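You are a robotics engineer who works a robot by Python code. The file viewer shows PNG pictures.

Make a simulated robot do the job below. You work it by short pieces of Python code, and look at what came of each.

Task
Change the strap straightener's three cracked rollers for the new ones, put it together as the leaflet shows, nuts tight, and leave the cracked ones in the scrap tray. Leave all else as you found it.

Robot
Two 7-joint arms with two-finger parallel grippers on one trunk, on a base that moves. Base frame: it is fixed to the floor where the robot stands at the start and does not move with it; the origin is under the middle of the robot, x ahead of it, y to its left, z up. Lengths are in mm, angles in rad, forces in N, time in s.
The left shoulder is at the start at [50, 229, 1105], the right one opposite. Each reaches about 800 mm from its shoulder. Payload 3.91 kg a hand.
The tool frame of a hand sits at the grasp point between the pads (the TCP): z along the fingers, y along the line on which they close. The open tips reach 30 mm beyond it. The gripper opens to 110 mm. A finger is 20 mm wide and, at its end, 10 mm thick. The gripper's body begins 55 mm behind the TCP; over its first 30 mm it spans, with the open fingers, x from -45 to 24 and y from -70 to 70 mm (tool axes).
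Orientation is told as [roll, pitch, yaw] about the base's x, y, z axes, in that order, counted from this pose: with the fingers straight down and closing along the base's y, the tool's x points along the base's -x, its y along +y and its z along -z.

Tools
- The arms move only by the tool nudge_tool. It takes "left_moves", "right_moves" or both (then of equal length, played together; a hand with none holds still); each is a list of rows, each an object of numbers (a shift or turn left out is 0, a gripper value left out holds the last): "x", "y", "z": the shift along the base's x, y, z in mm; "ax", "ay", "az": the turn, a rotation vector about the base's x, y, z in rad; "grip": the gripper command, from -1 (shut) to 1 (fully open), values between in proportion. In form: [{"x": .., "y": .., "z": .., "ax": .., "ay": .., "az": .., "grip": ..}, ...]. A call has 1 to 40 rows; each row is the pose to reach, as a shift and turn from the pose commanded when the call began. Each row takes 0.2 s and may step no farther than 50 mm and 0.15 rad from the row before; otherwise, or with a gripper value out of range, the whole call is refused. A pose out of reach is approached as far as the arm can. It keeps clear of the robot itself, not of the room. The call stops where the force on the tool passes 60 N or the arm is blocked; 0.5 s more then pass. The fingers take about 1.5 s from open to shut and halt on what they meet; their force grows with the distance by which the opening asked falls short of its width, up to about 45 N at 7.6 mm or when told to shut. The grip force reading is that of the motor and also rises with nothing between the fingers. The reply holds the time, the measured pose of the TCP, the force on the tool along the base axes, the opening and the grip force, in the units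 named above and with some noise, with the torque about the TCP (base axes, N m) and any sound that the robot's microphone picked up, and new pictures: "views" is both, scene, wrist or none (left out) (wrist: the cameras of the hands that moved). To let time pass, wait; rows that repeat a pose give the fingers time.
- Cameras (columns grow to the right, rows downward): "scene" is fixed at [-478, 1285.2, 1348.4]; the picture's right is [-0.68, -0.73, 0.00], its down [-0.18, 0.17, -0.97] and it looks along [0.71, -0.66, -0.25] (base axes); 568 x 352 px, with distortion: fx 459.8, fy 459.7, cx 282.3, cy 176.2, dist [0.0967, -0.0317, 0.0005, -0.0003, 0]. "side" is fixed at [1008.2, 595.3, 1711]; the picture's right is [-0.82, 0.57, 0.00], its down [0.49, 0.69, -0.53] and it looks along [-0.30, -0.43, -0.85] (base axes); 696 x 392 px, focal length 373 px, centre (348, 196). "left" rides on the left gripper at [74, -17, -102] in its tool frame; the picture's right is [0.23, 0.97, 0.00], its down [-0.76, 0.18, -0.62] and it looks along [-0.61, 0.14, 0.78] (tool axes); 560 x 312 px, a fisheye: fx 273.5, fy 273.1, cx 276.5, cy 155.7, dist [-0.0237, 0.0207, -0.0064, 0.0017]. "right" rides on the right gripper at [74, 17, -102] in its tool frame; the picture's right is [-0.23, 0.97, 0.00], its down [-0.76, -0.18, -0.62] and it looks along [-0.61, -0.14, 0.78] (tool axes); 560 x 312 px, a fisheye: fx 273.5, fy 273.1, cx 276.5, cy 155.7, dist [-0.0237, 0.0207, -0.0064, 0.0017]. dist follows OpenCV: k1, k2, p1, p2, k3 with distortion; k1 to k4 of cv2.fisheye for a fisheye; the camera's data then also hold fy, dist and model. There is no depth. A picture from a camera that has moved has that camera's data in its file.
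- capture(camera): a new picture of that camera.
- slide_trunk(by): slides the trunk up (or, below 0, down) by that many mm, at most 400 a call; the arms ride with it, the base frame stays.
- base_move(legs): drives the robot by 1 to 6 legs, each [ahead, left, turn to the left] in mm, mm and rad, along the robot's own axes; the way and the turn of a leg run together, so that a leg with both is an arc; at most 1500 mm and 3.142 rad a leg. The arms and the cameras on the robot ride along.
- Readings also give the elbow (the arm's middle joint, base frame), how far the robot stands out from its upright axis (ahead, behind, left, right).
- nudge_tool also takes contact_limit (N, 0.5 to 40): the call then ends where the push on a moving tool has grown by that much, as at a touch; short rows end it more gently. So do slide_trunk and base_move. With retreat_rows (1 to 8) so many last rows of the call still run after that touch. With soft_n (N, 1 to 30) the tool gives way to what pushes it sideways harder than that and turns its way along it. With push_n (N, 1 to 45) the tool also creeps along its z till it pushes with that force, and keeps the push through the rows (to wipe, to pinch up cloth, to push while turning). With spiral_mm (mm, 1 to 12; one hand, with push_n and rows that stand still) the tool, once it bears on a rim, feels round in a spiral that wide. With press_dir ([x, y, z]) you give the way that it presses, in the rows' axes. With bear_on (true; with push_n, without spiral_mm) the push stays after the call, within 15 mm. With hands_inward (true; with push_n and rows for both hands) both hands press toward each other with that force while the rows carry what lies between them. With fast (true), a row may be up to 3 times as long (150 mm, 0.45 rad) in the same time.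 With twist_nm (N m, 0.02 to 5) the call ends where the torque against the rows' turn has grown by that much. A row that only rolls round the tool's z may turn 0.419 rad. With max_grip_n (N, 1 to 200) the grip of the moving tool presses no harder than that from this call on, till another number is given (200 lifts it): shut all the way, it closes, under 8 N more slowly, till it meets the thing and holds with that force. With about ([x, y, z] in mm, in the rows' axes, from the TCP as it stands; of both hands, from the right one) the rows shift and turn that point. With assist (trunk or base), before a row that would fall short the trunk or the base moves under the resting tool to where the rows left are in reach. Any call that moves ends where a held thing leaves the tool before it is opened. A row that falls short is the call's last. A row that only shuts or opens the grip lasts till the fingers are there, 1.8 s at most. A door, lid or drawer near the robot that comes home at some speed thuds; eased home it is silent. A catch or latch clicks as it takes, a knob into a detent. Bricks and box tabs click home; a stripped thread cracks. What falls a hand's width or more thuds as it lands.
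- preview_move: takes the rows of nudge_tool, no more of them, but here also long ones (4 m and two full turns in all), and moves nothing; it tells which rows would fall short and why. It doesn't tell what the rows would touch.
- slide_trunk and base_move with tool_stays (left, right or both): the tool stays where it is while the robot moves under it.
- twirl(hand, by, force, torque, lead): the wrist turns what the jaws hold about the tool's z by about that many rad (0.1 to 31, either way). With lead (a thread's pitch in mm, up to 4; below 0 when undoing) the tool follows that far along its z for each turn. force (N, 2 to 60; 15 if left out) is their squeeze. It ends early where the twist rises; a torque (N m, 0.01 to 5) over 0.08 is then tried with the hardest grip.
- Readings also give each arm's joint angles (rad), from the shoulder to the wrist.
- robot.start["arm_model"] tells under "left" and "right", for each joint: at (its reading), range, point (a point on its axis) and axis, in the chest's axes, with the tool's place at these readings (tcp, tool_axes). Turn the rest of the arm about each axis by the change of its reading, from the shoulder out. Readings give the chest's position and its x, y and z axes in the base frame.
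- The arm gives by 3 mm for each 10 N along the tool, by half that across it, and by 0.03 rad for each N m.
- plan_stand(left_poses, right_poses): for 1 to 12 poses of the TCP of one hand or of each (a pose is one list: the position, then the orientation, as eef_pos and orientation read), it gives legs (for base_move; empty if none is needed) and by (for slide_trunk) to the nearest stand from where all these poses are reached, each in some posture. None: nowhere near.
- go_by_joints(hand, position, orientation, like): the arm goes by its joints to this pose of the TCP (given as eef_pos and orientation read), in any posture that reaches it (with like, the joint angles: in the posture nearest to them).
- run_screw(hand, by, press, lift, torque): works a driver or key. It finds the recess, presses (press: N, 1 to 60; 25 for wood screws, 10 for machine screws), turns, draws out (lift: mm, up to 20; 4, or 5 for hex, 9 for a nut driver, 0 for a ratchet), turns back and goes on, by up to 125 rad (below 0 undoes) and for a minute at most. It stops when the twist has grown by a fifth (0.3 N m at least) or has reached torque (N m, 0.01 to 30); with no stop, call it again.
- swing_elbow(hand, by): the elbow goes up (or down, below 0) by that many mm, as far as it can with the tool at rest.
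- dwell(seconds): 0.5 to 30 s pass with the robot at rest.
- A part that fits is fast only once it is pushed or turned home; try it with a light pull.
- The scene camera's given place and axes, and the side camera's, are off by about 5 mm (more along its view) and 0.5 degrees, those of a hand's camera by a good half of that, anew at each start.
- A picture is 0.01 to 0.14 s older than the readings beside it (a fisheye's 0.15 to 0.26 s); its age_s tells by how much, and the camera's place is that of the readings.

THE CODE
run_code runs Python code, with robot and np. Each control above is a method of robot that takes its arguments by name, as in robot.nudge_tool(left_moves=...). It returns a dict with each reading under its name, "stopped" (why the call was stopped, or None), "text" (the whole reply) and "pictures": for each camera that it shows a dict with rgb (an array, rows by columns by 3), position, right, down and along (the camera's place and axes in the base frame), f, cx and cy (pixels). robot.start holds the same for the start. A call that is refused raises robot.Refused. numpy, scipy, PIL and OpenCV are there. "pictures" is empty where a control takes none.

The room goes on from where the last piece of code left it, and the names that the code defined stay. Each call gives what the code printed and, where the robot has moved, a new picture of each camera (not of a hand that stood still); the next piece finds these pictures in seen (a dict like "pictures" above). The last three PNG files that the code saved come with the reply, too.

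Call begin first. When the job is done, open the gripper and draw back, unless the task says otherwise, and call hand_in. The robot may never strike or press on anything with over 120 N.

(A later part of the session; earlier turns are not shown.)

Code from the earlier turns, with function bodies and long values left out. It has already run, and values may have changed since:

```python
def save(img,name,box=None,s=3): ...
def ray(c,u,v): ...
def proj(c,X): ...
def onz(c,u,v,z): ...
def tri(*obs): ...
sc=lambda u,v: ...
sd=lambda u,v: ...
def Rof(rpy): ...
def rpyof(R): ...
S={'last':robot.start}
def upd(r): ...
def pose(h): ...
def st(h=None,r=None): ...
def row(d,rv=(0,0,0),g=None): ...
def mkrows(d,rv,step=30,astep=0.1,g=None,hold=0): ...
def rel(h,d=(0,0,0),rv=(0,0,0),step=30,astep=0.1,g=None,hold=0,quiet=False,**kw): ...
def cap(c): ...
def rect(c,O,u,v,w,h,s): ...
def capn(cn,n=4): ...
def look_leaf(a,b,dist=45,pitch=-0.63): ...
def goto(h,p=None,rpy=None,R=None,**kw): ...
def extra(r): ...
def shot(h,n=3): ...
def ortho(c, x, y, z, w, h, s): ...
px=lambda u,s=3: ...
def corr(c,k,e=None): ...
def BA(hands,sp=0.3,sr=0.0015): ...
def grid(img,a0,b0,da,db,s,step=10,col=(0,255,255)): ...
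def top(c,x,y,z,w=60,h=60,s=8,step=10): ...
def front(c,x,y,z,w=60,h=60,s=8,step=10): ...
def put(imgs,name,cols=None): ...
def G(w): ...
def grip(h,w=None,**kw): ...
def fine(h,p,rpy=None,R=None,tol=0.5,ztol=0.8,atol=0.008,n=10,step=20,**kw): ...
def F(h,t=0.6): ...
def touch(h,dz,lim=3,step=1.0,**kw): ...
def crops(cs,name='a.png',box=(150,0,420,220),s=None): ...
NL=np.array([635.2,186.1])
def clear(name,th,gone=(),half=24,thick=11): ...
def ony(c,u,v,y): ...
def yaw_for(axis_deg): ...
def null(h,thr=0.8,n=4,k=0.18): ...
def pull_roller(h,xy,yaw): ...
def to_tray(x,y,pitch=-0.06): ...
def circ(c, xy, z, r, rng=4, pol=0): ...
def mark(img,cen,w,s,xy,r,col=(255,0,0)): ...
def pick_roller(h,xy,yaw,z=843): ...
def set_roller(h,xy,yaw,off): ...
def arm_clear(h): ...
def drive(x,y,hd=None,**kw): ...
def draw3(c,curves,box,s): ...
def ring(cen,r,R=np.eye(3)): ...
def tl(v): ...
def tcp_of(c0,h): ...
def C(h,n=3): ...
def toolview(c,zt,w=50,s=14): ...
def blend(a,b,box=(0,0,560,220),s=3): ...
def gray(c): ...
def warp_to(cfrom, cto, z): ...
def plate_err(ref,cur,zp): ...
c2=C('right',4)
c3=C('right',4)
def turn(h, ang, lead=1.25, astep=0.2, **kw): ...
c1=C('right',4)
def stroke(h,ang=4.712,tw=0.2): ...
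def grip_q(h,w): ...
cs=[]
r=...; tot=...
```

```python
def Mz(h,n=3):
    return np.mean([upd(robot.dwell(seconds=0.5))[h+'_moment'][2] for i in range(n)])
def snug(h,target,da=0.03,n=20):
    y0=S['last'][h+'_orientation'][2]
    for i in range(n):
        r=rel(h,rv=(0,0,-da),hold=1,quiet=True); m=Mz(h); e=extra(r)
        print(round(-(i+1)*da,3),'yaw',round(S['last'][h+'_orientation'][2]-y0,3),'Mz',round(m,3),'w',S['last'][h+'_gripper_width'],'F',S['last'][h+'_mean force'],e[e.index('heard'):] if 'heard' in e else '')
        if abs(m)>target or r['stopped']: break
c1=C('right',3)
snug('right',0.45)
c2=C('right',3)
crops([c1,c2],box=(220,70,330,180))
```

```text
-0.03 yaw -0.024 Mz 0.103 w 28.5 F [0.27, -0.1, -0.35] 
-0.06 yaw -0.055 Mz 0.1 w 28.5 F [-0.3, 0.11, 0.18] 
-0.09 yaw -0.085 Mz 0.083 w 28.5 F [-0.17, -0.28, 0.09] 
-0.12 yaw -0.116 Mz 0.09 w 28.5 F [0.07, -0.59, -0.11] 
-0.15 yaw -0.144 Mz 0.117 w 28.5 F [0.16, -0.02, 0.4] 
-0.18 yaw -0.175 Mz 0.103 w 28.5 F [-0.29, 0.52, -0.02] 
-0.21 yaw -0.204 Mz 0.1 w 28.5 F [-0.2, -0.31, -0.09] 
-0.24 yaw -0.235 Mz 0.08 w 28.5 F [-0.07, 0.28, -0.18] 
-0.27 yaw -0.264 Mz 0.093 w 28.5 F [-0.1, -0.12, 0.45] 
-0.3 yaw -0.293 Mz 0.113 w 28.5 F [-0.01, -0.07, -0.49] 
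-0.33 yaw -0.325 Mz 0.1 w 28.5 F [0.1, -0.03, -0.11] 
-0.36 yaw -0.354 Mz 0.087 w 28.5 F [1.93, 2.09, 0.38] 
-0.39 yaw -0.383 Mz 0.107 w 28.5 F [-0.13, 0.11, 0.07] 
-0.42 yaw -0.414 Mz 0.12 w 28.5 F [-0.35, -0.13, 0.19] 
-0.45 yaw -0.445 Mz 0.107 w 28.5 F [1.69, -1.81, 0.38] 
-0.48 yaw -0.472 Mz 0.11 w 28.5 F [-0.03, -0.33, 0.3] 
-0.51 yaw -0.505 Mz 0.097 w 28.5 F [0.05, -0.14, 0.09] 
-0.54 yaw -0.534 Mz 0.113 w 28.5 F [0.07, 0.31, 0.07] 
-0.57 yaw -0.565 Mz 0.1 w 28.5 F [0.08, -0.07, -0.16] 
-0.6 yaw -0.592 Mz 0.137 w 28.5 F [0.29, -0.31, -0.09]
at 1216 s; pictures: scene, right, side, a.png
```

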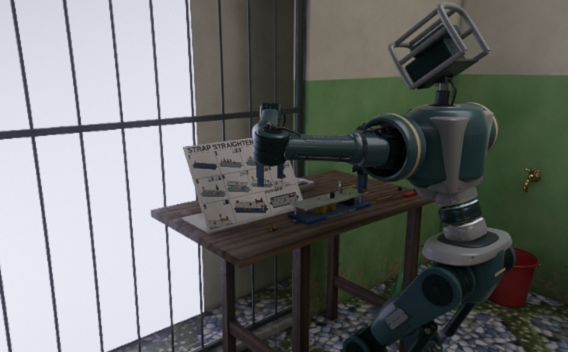

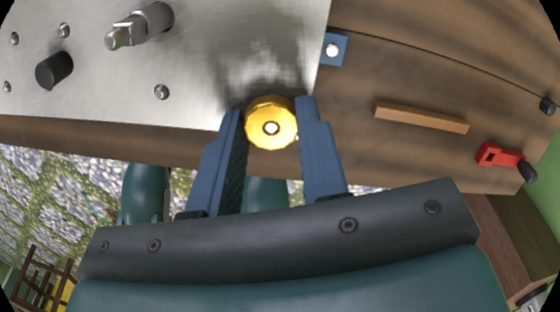

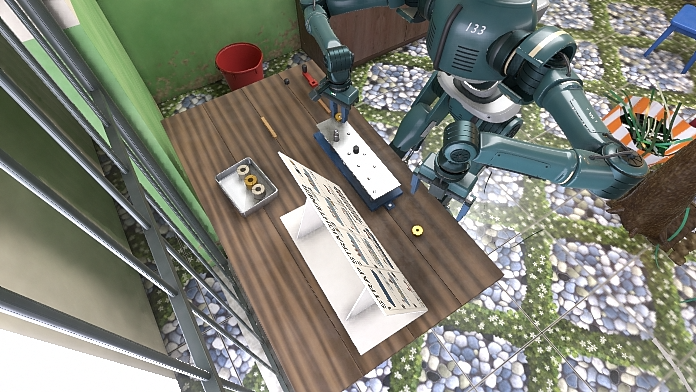

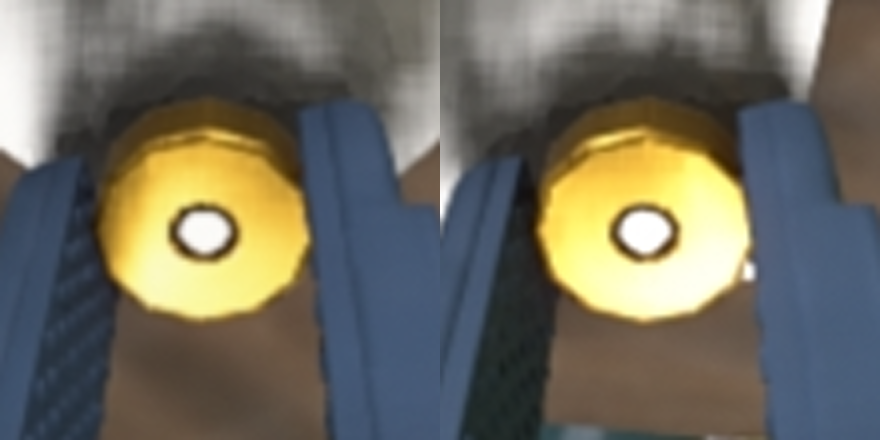

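```python
snug('right',0.4,da=0.05,n=20)
c3=C('right',3)
crops([c2,c3],box=(220,70,330,180)); print(extra(S['last']),S['last']['right_orientation'])
```

```text
-0.05 yaw -0.05 Mz 0.093 w 28.5 F [-0.13, 0.16, 0.15] 
-0.1 yaw -0.1 Mz 0.147 w 28.5 F [1.77, 2.28, 0.2] 
-0.15 yaw -0.153 Mz 0.13 w 28.5 F [-0.06, 0.25, -0.21] 
-0.2 yaw -0.198 Mz 0.13 w 28.5 F [-0.03, 0.04, 0.12] 
-0.25 yaw -0.246 Mz 0.147 w 28.5 F [-0.18, 0.06, 0.25] 
-0.3 yaw -0.298 Mz 0.113 w 28.5 F [0.32, -0.13, -0.07] 
-0.35 yaw 5.933 Mz 0.167 w 28.5 F [-0.37, 0.02, 0.07] 
-0.4 yaw 5.884 Mz 0.117 w 28.5 F [-0.34, 0.25, -0.25] 
-0.45 yaw 5.835 Mz 0.147 w 28.5 F [-0.31, 0.53, -0.23] 
-0.5 yaw 5.779 Mz 0.147 w 28.5 F [-0.85, 0.11, 0.27] 
-0.55 yaw 5.733 Mz 0.173 w 28.5 F [-0.01, 0.58, 0.01] 
-0.6 yaw 5.685 Mz 0.163 w 28.5 F [-0.28, -0.04, -0.22] 
-0.65 yaw 5.633 Mz 0.177 w 28.5 F [-0.37, 0.41, -0.46] 
-0.7 yaw 5.583 Mz 0.167 w 28.5 F [-0.13, -0.03, 0.09] 
-0.75 yaw 5.535 Mz 0.17 w 28.5 F [-0.19, 0.29, 0.35] 
-0.8 yaw 5.485 Mz 0.16 w 28.5 F [0.39, 0.4, -0.26] 
-0.85 yaw 5.435 Mz 0.177 w 28.5 F [0.08, -0.43, 2.74] 
-0.9 yaw 5.382 Mz 0.23 w 28.6 F [-2.58, 2.12, -0.05] 
-0.95 yaw 5.332 Mz 0.22 w 28.6 F [-0.37, -0.55, -0.06] 
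-1.0 yaw 5.284 Mz 0.23 w 28.6 F [-0.38, -0.21, 0.01] 
stops so far: 1 [-0.002, -0.001, 2.451]
at 1258 s; pictures: scene, right, side, a.png
```

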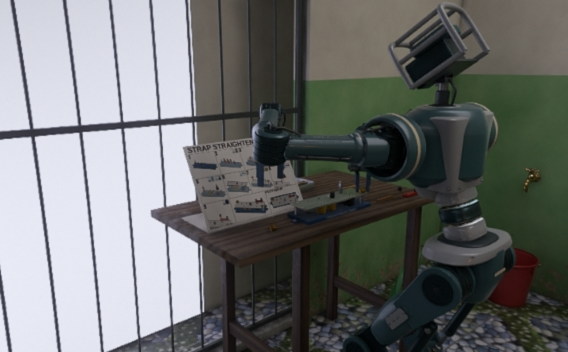

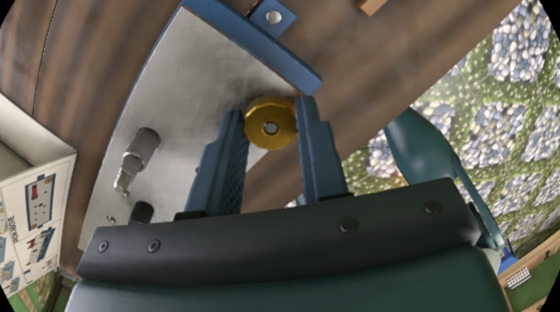

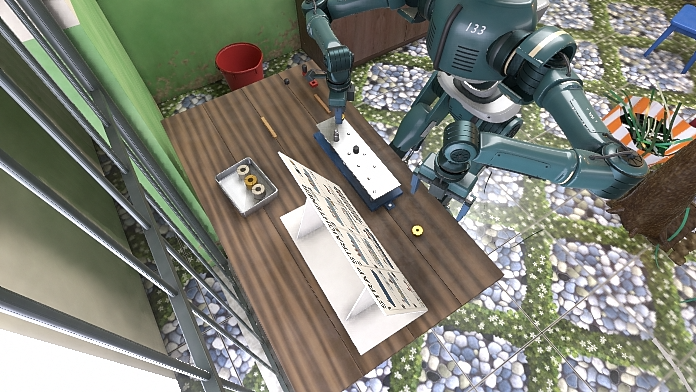

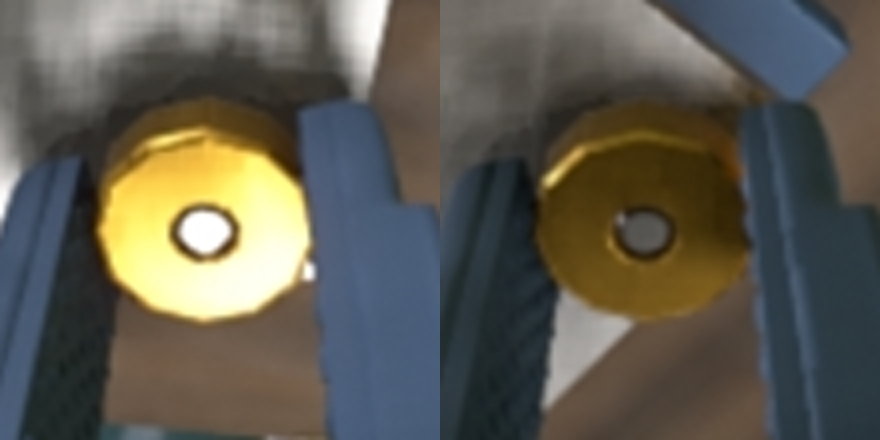

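```python
snug('right',0.35,da=0.06,n=14)
c4=C('right',3)
crops([c3,c4],box=(220,70,330,180)); print(extra(S['last']),S['last']['right_orientation'])
```

```text
-0.06 yaw -0.061 Mz 0.21 w 28.6 F [0.32, -0.37, 0.19] 
-0.12 yaw -0.118 Mz 0.25 w 28.6 F [-0.02, 0.31, -0.02] 
-0.18 yaw -0.165 Mz 0.593 w 28.5 F [0.35, 0.27, -0.05] 
stops so far: 1 [-0.003, 0.0, 2.286]
at 1264 s; pictures: scene, right, side, a.png
```

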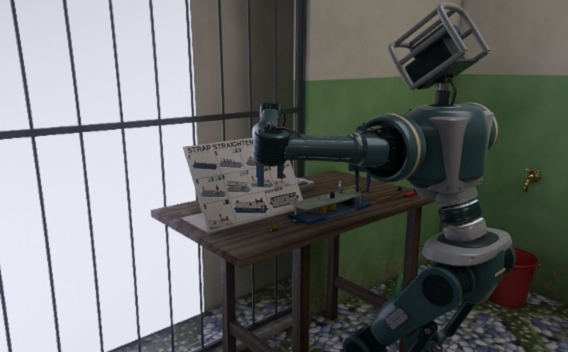

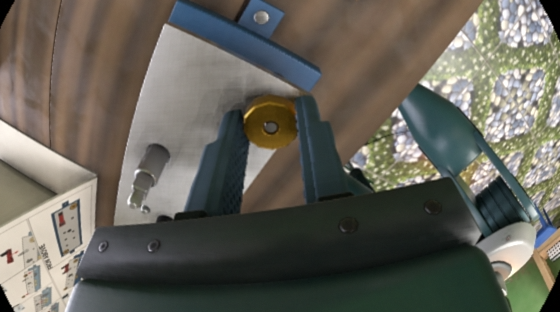

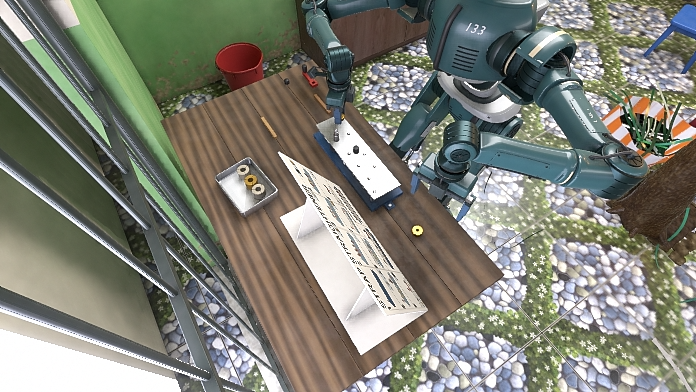

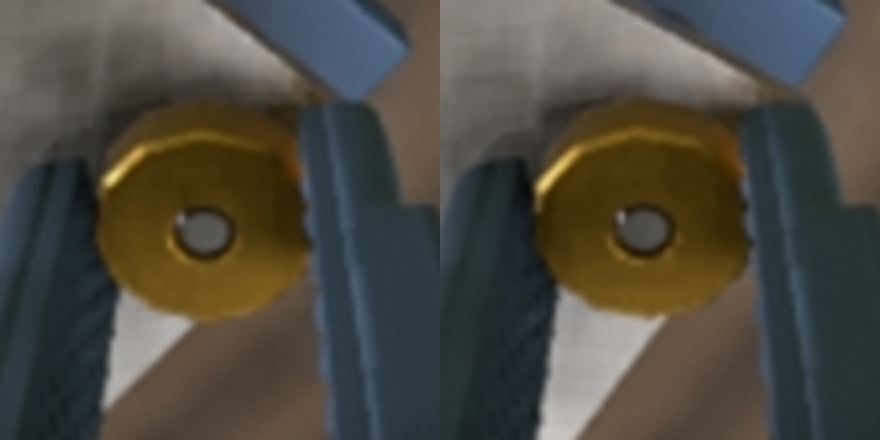

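```python
grip('right',42)
rel('right',(0,0,30),step=6,contact_limit=5); rel('right',(0,0,55),step=15)
rel('right',rv=(0,0,2.4),astep=0.14)
goto('right',(560,-260,1000),(0,0,-1.6))
goto('left',(599,331,930),(0,0,1.521),g=G(42))
fine('left',(599,331,860),(0,0,1.521),n=1)
fine('left',(599,331,834),(0,0,1.521),n=1,contact_limit=4,step=6)
c1=C('left',4); zt=c1['tcp'][0][2]-814; print(zt)
put([toolview(c1,zt,44,16)],'a.png')
```

```text
right p [563.7 -90.9 886.3] o [-0.001, -0.002, 2.266] F [-0.5  0.1 -0.3] M [0.03, 0.01, 0.0] w 42.6 g 0.2 stop None
right p [564.4 -90.7 917.9] o [-0.001, -0.002, 2.266] F [0.2 0.8 0.7] M [0.0, 0.0, -0.02] w 42.6 g 0.0 stop None
right p [562.5 -91.6 971.9] o [-0.001, -0.002, 2.266] F [-0.1  0.9  0.5] M [0.0, 0.0, 0.02] w 42.6 g 0.1 stop None
right p [562.6 -91.2 972.8] o [0.002, -0.003, -1.612] F [ 0.  -0.7  0.5] M [-0.02, 0.03, -0.02] w 42.6 g 0.1 stop None
right p [ 560.1 -259.  1000.3] o [-0.002, -0.002, -1.604] F [0.1 0.  0.3] M [-0.01, -0.01, 0.01] w 42.6 g 0.0 stop None
left p [600.5 329.8 930. ] o [0.001, -0.005, 1.519] F [ 0.6  0.4 -1.3] M [-0.01, 0.0, -0.01] w 42.5 g 0.1 stop None
left p [596.8 331.4 860.1] o [0.001, -0.005, 1.517] F [-0.3 -0.6  0.1] M [0.03, 0.02, 0.01] w 42.5 g 0.1 stop None
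OFF 2.2 left joints allow a turn about the tool's z of: [2.094, -3.665] | stops so far: 1
left p [600.  330.2 834. ] o [-0.001, 0.001, 1.52] F [-0.4 -0.3  0.7] M [-0.01, 0.03, 0.0] w 42.5 g 0.0 stop None
21.906849616323143
at 1279 s; pictures: scene, right, left, side, a.png
```

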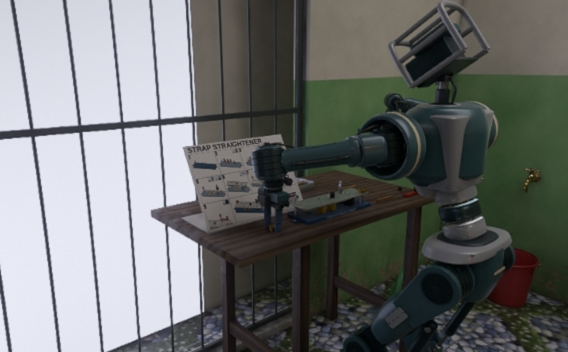

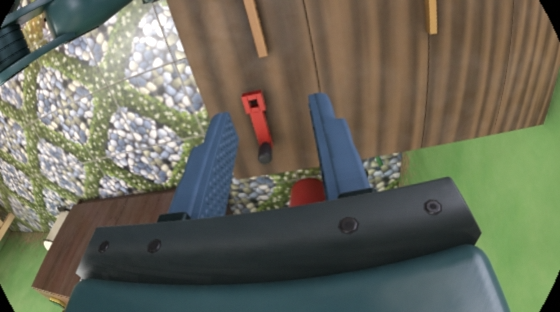

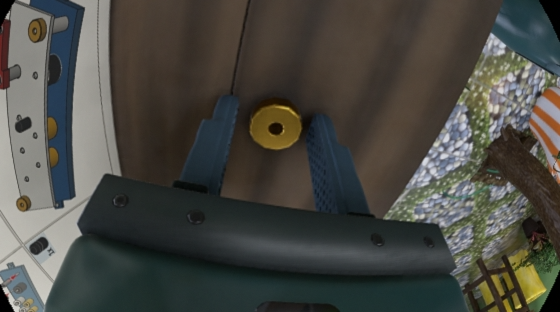

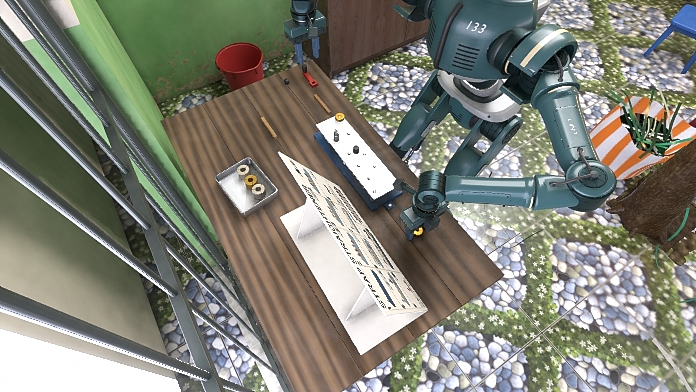

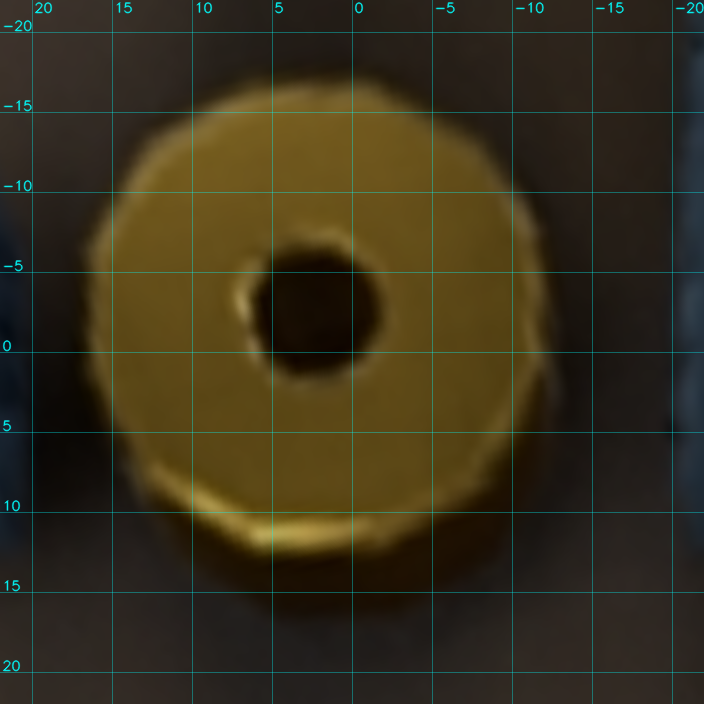

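```python
R=pose('left')[1]
rel('left',R@[-1.7,1.7,0.5],hold=2)
grip('left',None,max_grip_n=200)
c2=C('left',4); print(c2['tcp'][0][2]-814)
rel('left',(0,0,30),step=6); c3=C('left',4)
put([toolview(c2,20,44,16),toolview(c3,20,44,16)],'a.png')
goto('left',(600,330,940)); goto('left',(*NL,940),(0,0,3.1)); goto('left',(*NL,930),(0,0,4.5))
Rw=Rof((0,0,4.5))
fine('left',np.r_[NL,922]-Rw@[12,0,0],R=Rw,n=1)
c4=C('left',4); print(extra(S['last']),c4['tcp'][0])
put([top(c4,*NL,z,40,40,16,5) for z in (867,854)],'b.png')
```

```text
left p [598.6 333.4 832.8] o [-0.001, 0.001, 1.52] F [ 0.3  0.4 -0.2] M [0.02, 0.01, 0.02] w 42.5 g 0.0 stop None
left p [598.5 333.5 832.9] o [-0.001, 0.003, 1.52] F [-0.2 -0.6 -0.4] M [-0.01, -0.01, -0.02] w 27.8 g 45.0 stop None
19.325807862959437
left p [598.8 331.7 864.3] o [-0.001, 0.003, 1.52] F [0.5 0.6 0. ] M [-0.01, 0.01, -0.01] w 27.8 g 44.6 stop None
left p [598.8 330.2 939.2] o [-0.001, 0.001, 1.52] F [ 0.2 -0.3 -0.3] M [0.02, 0.04, 0.0] w 27.8 g 45.0 stop None
left p [635.1 186.7 940.3] o [-0.001, 0.003, 3.103] F [-0.5 -0.2 -1.5] M [0.02, 0.04, 0.0] w 27.8 g 45.2 stop None
left p [635.8 185.1 929. ] o [0.001, 0.003, -1.788] F [-0.1 -0.2 -0.7] M [-0.01, -0.03, 0.01] w 27.8 g 45.3 stop None
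left p [632.6 174.1 922.2] o [0.0, 0.004, -1.779] F [-0.1 -0.3 -0.5] M [0.0, 0.02, 0.0] w 27.8 g 44.9 stop None
left joints allow a turn about the tool's z of: [5.411, -0.524] | stops so far: 1 [632.51 175.32 923.62]
at 1291 s; pictures: scene, left, side, a.png, b.png
```

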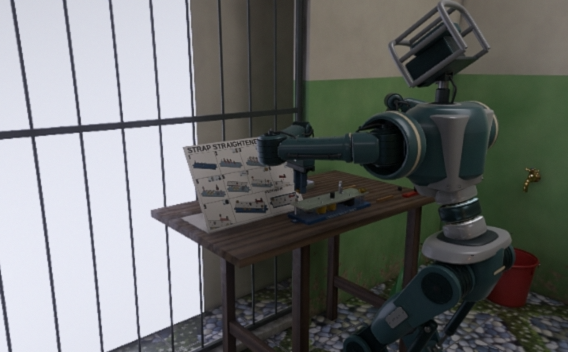

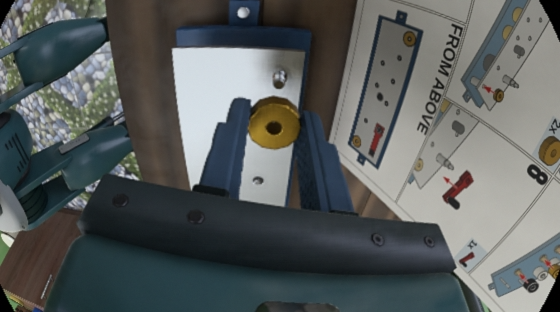

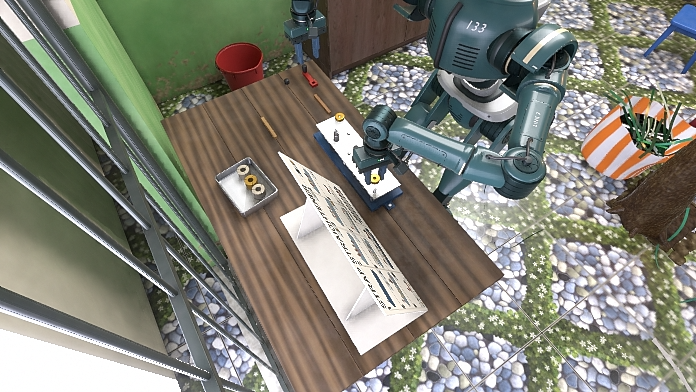

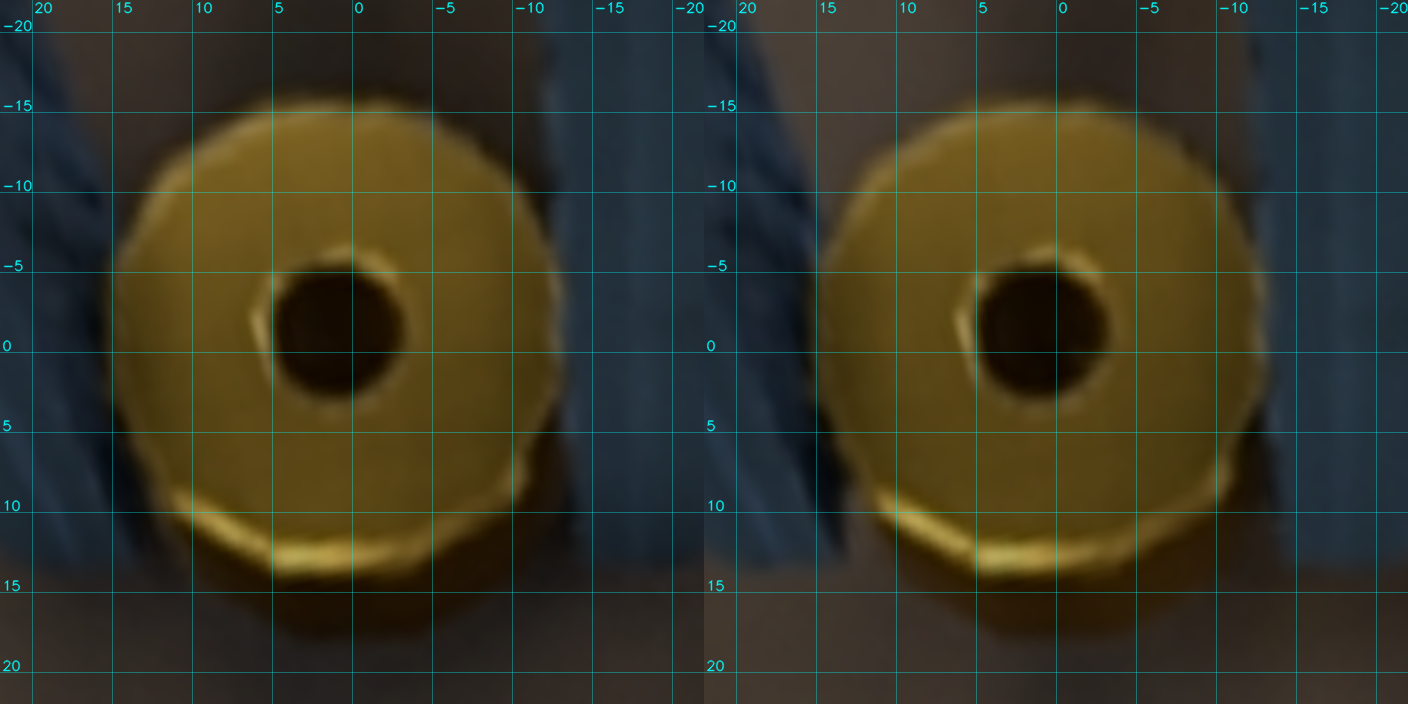

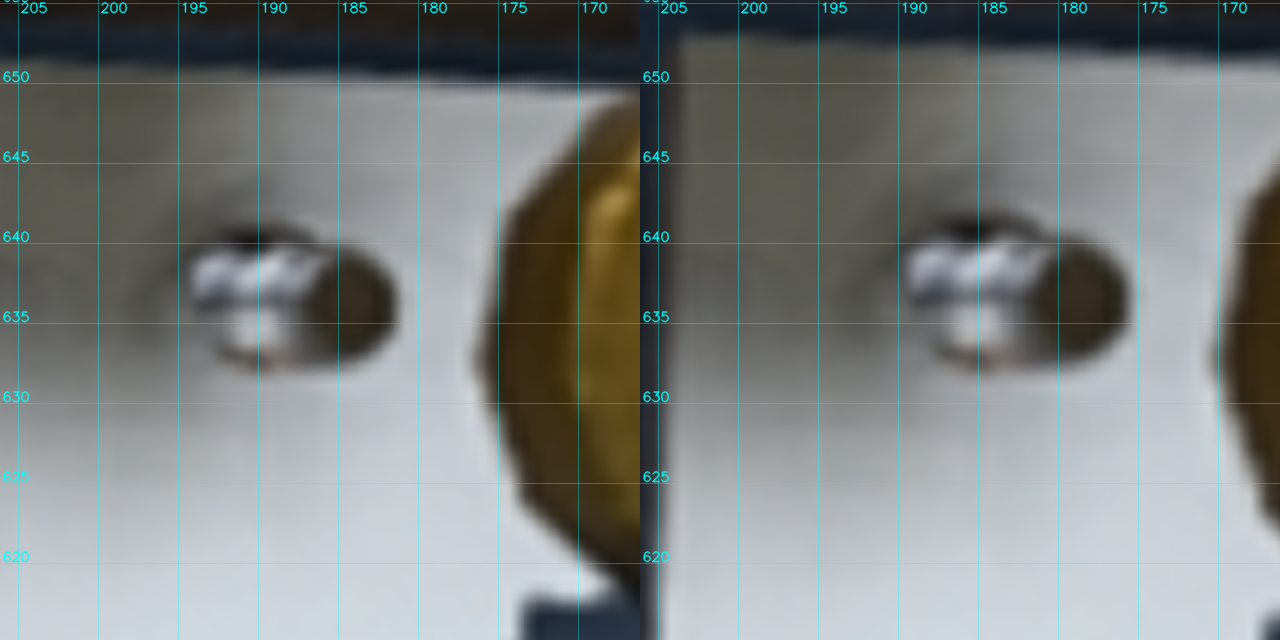

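```python
print(st('left')); print(st('right'))
p,R=c4['tcp']; print(p,R, p+R@[-1.2,.8,20])
```

```text
left p [632.6 174.1 922.2] o [0.0, 0.004, -1.779] F [-0.1 -0.3 -0.5] M [0.0, 0.02, 0.0] w 27.8 g 44.9 stop None
None
right p [ 560.1 -258.8 1000. ] o [-0.002, -0.004, -1.606] F [-0.3  0.4 -0.9] M [-0.01, -0.01, -0.01] w 42.6 g 0.1 stop None
None
[632.51 175.32 923.62] [[ 0.21  0.98  0.  ]
 [ 0.98 -0.21  0.  ]
 [ 0.    0.   -1.  ]] [633.06 174.05 903.62]
at 1291 s; pictures: none, as the robot has not moved
```

```python
p,R=c4['tcp']; d=np.array([636.1,185.0])-(p+R@[-1.2,.8,20])[:2]; print(d)
rel('left',(*d,908-p[2]),step=5,hold=1,contact_limit=4)
c5=C('left'); print(c5['tcp'][0])
put([top(c5,636,185,867,70,70,8),toolview(c5,20,56,10)],'a.png')
save(c5,'b.png',(150,60,420,312),3)
```

```text
[ 3.04 10.95]
left p [635.9 184.5 907.2] o [0.0, 0.004, -1.779] F [ 0.4  0.1 -1.6] M [0.02, -0.02, 0.0] w 27.8 g 45.3 stop None
[636.39 187.14 906.68]
at 1292 s; pictures: scene, left, side, a.png, b.png
```

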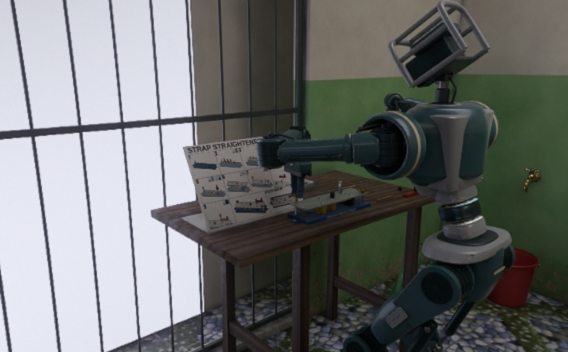

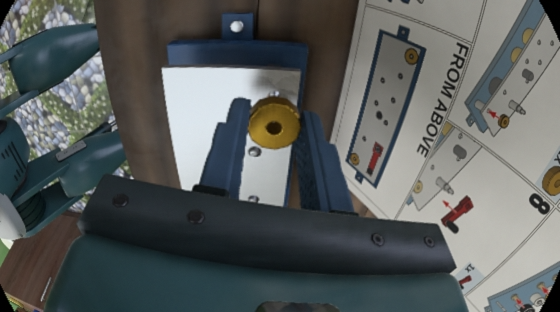

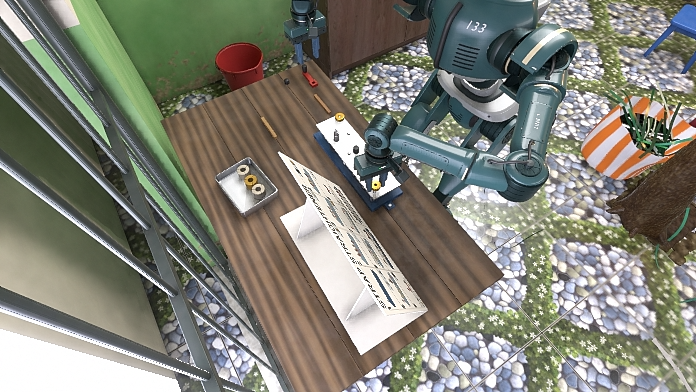

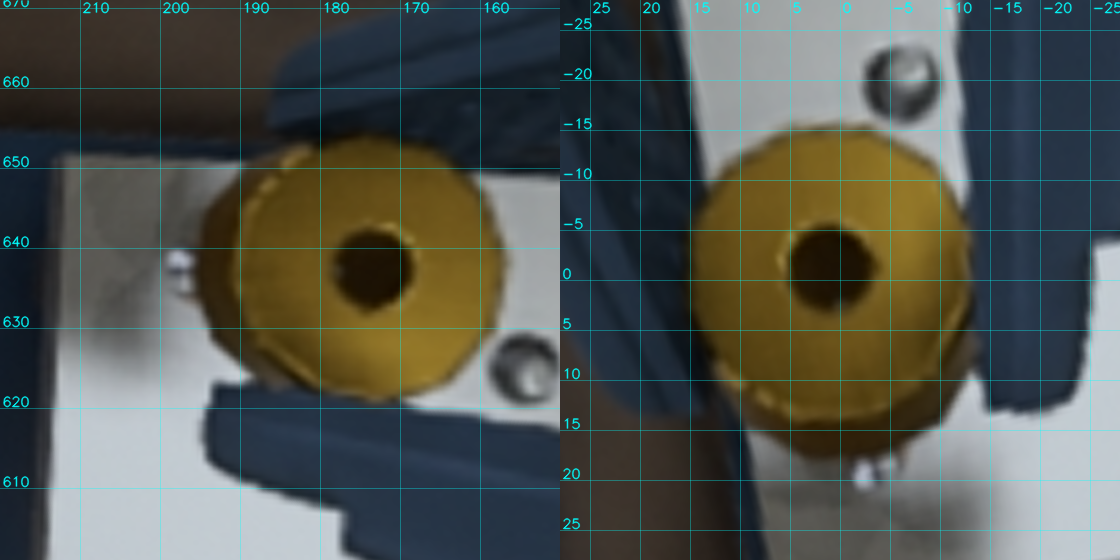

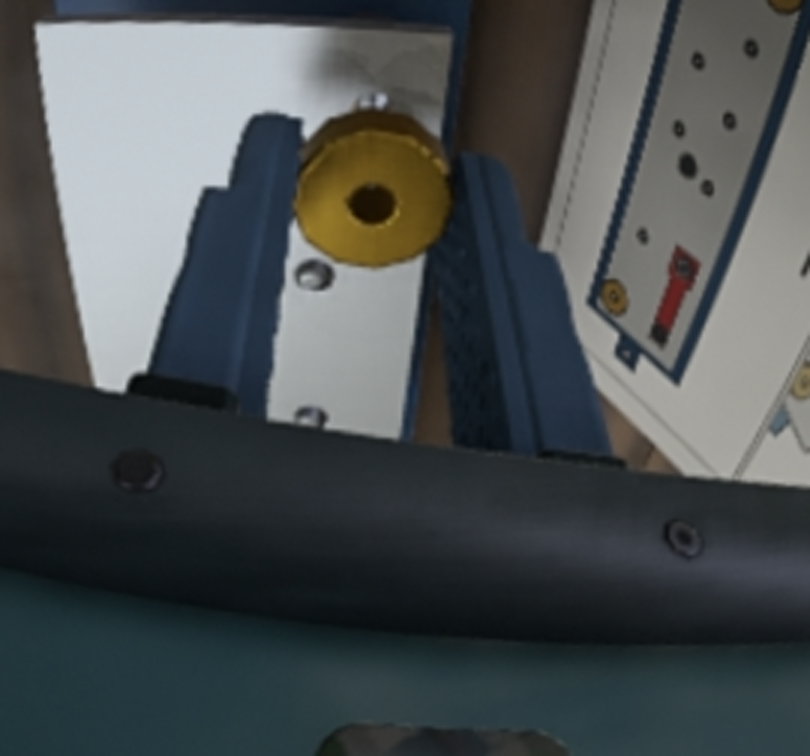

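```python
touch('left',17,2.5); F('left')
```

```text
left p [634.7 184.8 896.1] o [0.0, 0.002, -1.779] F [-0.1  0.  -1. ] M [-0.04, 0.0, 0.01] w 27.8 g 45.1 stop stopped in row 14 (left hand): the force on the tool changed by as much as was asked; the commanded pose now lies on the row's line, as far along as the tool got
left mean F [-0.22 -0.22 -0.75] M [0.0, 0.06, -0.01] p [634.7, 184.8, 896.2]
at 1296 s; pictures: scene, left, side
```

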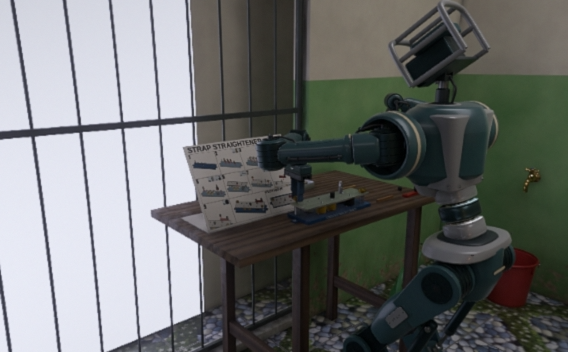

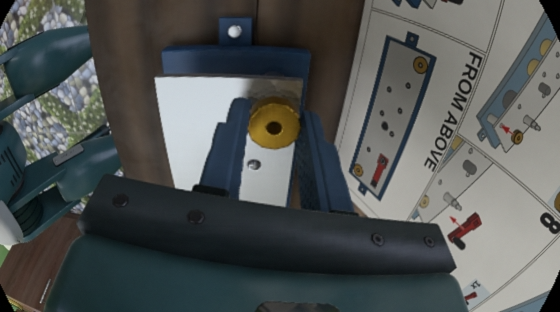

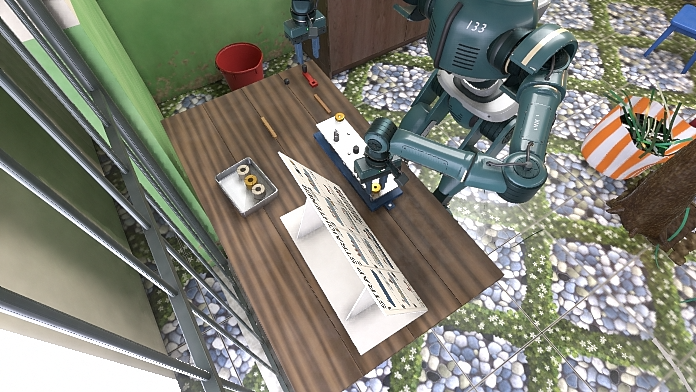

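```python
r=upd(robot.nudge_tool(left_moves=[row((0,0,0))]*5,push_n=5,spiral_mm=2.5)); st('left'); print(extra(r)); F('left')
c6=C('left'); put([toolview(c5,20,56,10),toolview(c6,20,56,10)],'a.png')
```

```text
left p [635.  184.3 892.5] o [0.005, 0.004, -1.774] F [ 0.3 -0.7 -0.9] M [0.02, -0.05, 0.01] w 27.8 g 45.1 stop stopped in row 5 (left hand): it sank and bears again, or is held from two sides; the commanded pose is now the measured one
left joints allow a turn about the tool's z of: [5.411, -0.524] | the left tool went since the first touch: [-0.1, -0.1, 0.0] | stops so far: 1 | stopped in row 5 (left hand): it sank and bears again, or is held from two sides; the commanded pose is now the measured one
left mean F [ 0.34 -0.1  -0.12] M [0.04, 0.01, 0.02] p [635.0, 184.3, 892.5]
at 1302 s; pictures: scene, left, side, a.png
```

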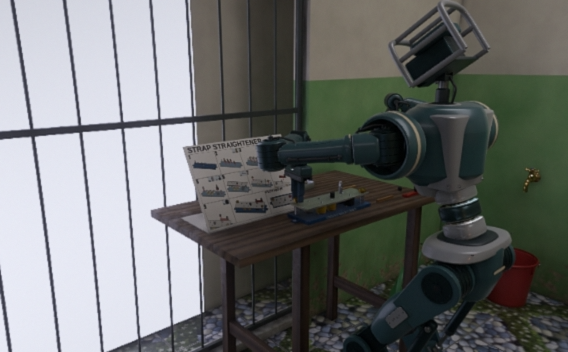

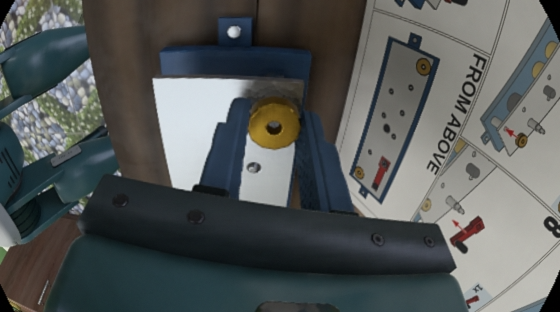

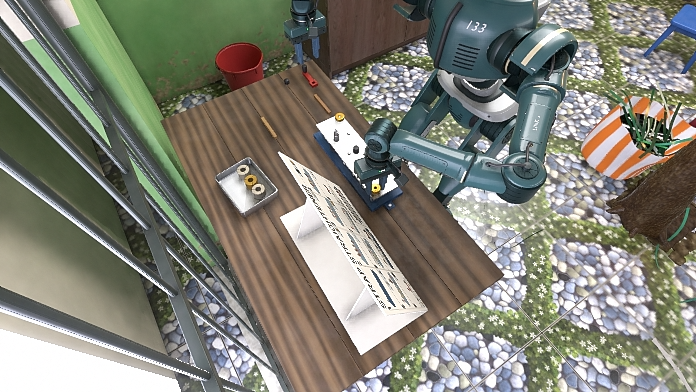

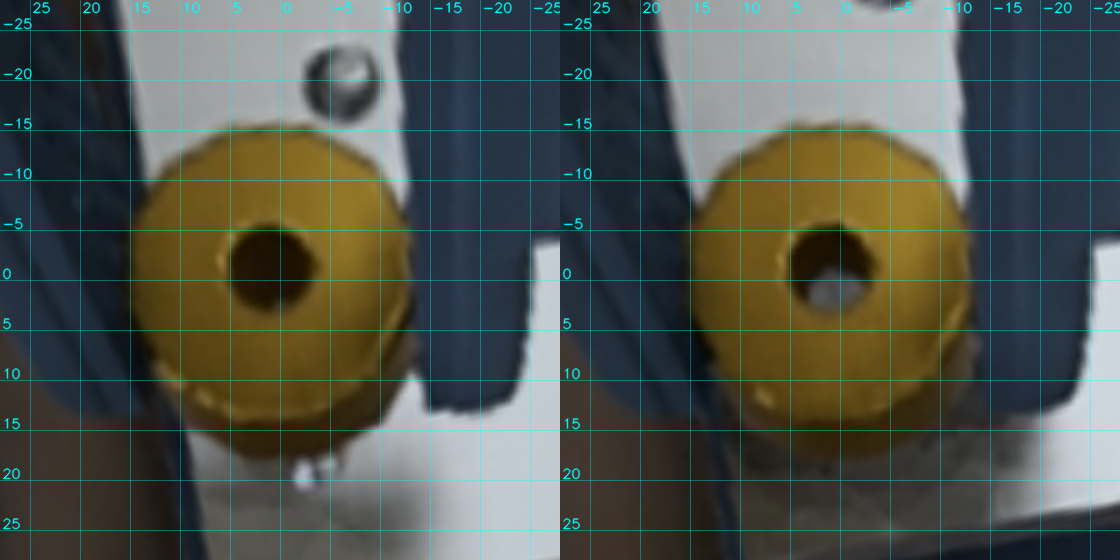

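```python
r=turn('left',4.712,lead=0,push_n=4,twist_nm=0.3); F('left'); print(extra(r))
c7=C('left'); put([toolview(c6,20,56,10),toolview(c7,20,56,10)],'a.png')
```

```text
left p [635.6 185.1 890.3] o [0.007, 0.0, -0.2] F [3.2 2.6 2.7] M [-0.01, 0.03, 0.03] w 27.8 g 45.3 stop None
left mean F [3.25 2.95 1.68] M [-0.07, 0.11, -0.03] p [635.6, 185.1, 890.3]
left joints allow a turn about the tool's z of: [0.698, -5.236] | stops so far: 1
at 1308 s; pictures: scene, left, side, a.png
```

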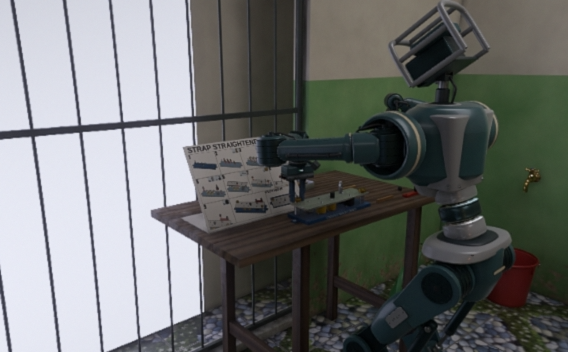

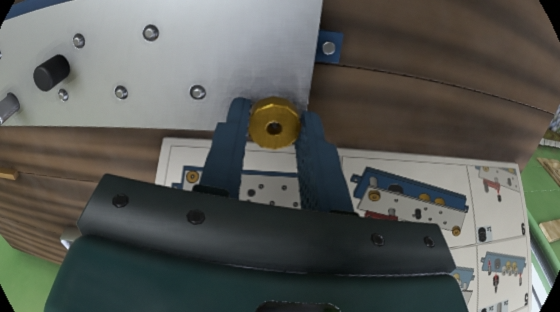

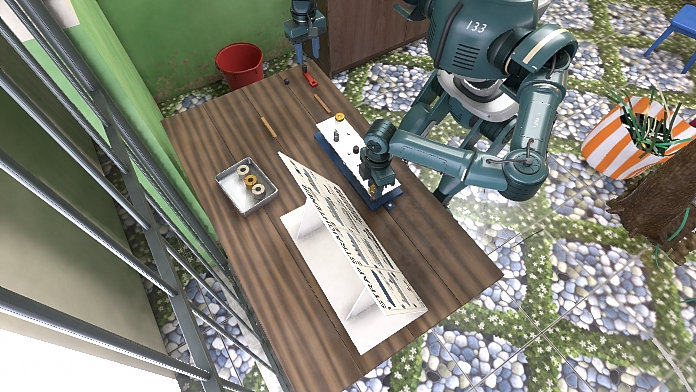

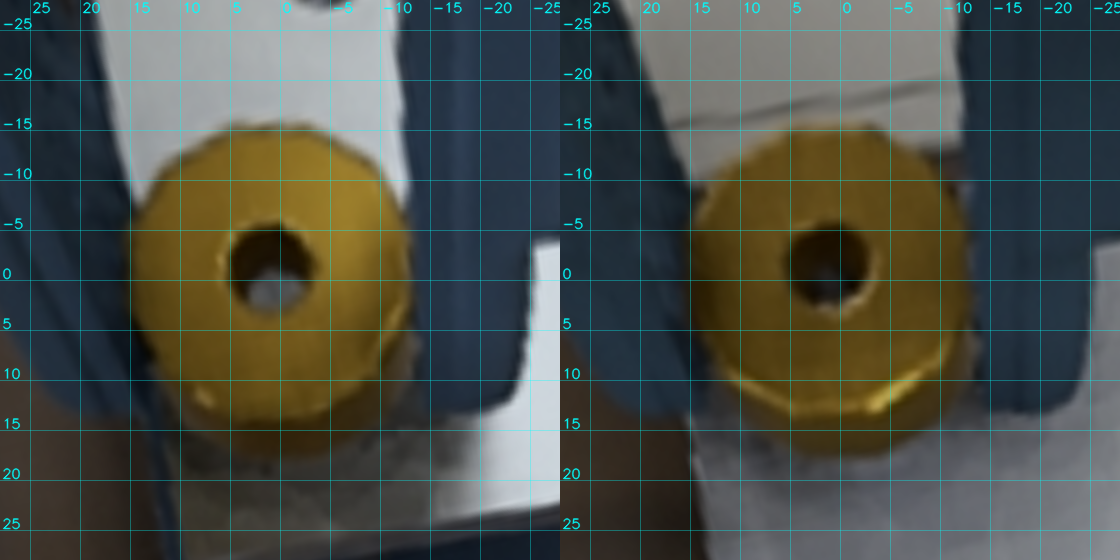

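```python
rel('left',(0.5,0.45,0.3),hold=1,quiet=True); F('left')
for i in range(2):
    r=stroke('left')
    if r['stopped']: break
c8=C('left'); put([toolview(c7,20,56,10),toolview(c8,20,56,10)],'a.png')
```

```text
left mean F [1.73 1.97 2.59] M [0.01, -0.02, 0.0] p [635.6, 185.1, 890.3]
left p [636.2 184.9 888.1] o [0.006, 0.002, -0.205] F [1.  2.4 0.3] M [-0.05, -0.06, 0.02] w 28.0 g 44.3 stop None
left mean F [ 1.85  1.74 -0.12] M [-0.06, -0.03, 0.03] p [636.2, 184.9, 888.1]
left p [636.4 186.1 888.4] o [0.004, -0.001, -0.208] F [3.  1.6 0.9] M [-0.19, -0.09, 0.05] w 28.2 g 45.3 stop None
left mean F [2.85 0.55 0.2 ] M [-0.2, -0.09, 0.0] p [636.4, 186.1, 888.4]
at 1334 s; pictures: scene, side, a.png
```

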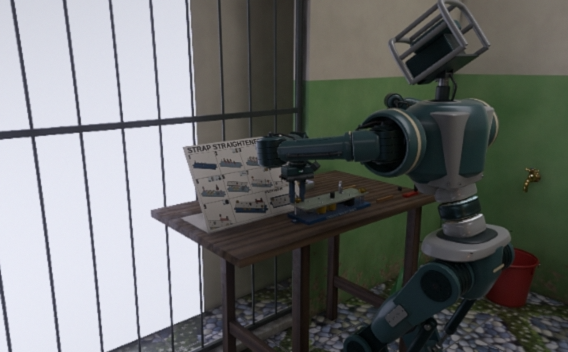

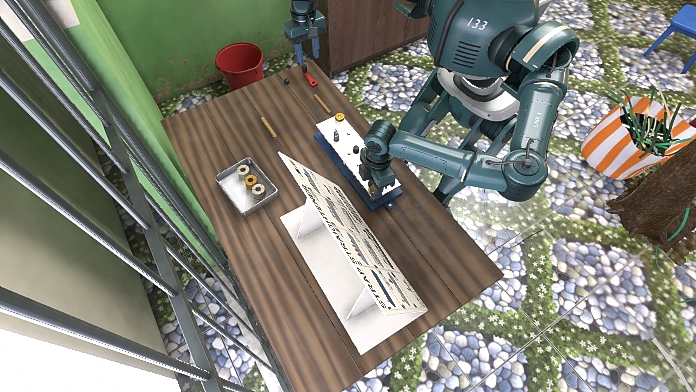

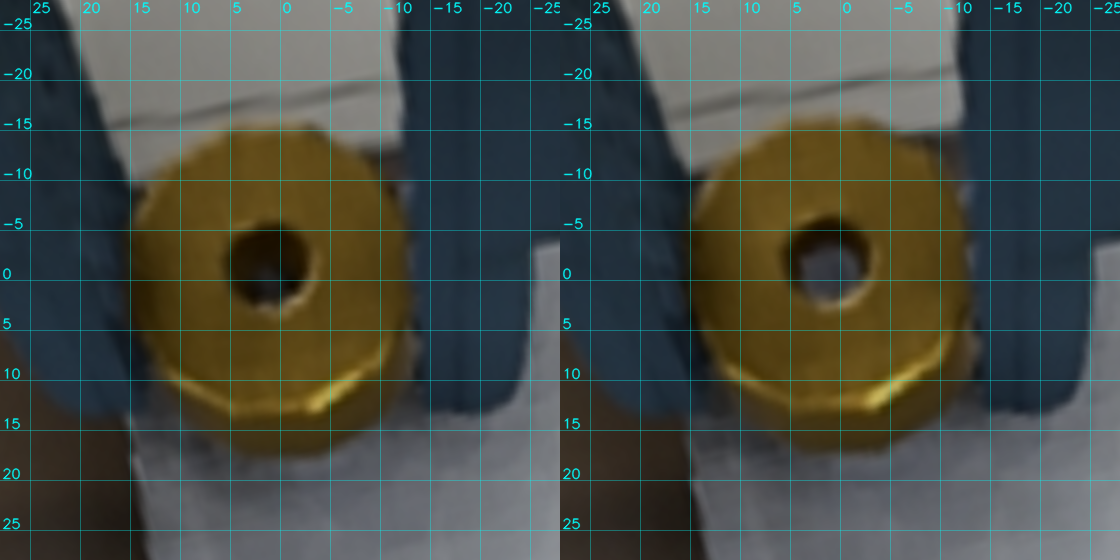

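```python
for i in range(3):
    r=stroke('left')
    if r['stopped']: print(i,extra(r)); break
c9=C('left'); put([toolview(c8,20,56,10),toolview(c9,20,56,10)],'a.png')
```

```text
left p [636.3 185.3 887.6] o [0.006, 0.001, -0.207] F [4.8 2.2 2.3] M [-0.01, -0.17, 0.0] w 27.9 g 45.1 stop None
left mean F [4.13 0.99 1.15] M [0.03, -0.16, -0.04] p [636.3, 185.3, 887.6]
left p [636.8 186.2 885.3] o [0.004, 0.002, -0.208] F [ 2.3  2.  -0.1] M [-0.01, 0.05, 0.07] w 28.3 g 44.8 stop None
left mean F [1.62 1.39 0.18] M [0.0, 0.02, 0.03] p [636.8, 186.2, 885.3]
left p [635.7 186.3 884.7] o [0.004, 0.001, 1.869] F [-0.1  1.5 -0.7] M [0.0, -0.01, -0.2] w 28.3 g 45.1 stop stopped in row 14 (left hand): the torque grew by the amount asked; the commanded pose is now the measured one
left mean F [0.12 0.32 0.14] M [0.0, -0.02, -0.1] p [635.7, 186.3, 884.7]
2 left joints allow a turn about the tool's z of: [2.793, -3.142] | stops so far: 1 | stopped in row 14 (left hand): the torque grew by the amount asked; the commanded pose is now the measured one
at 1372 s; pictures: scene, left, side, a.png
```

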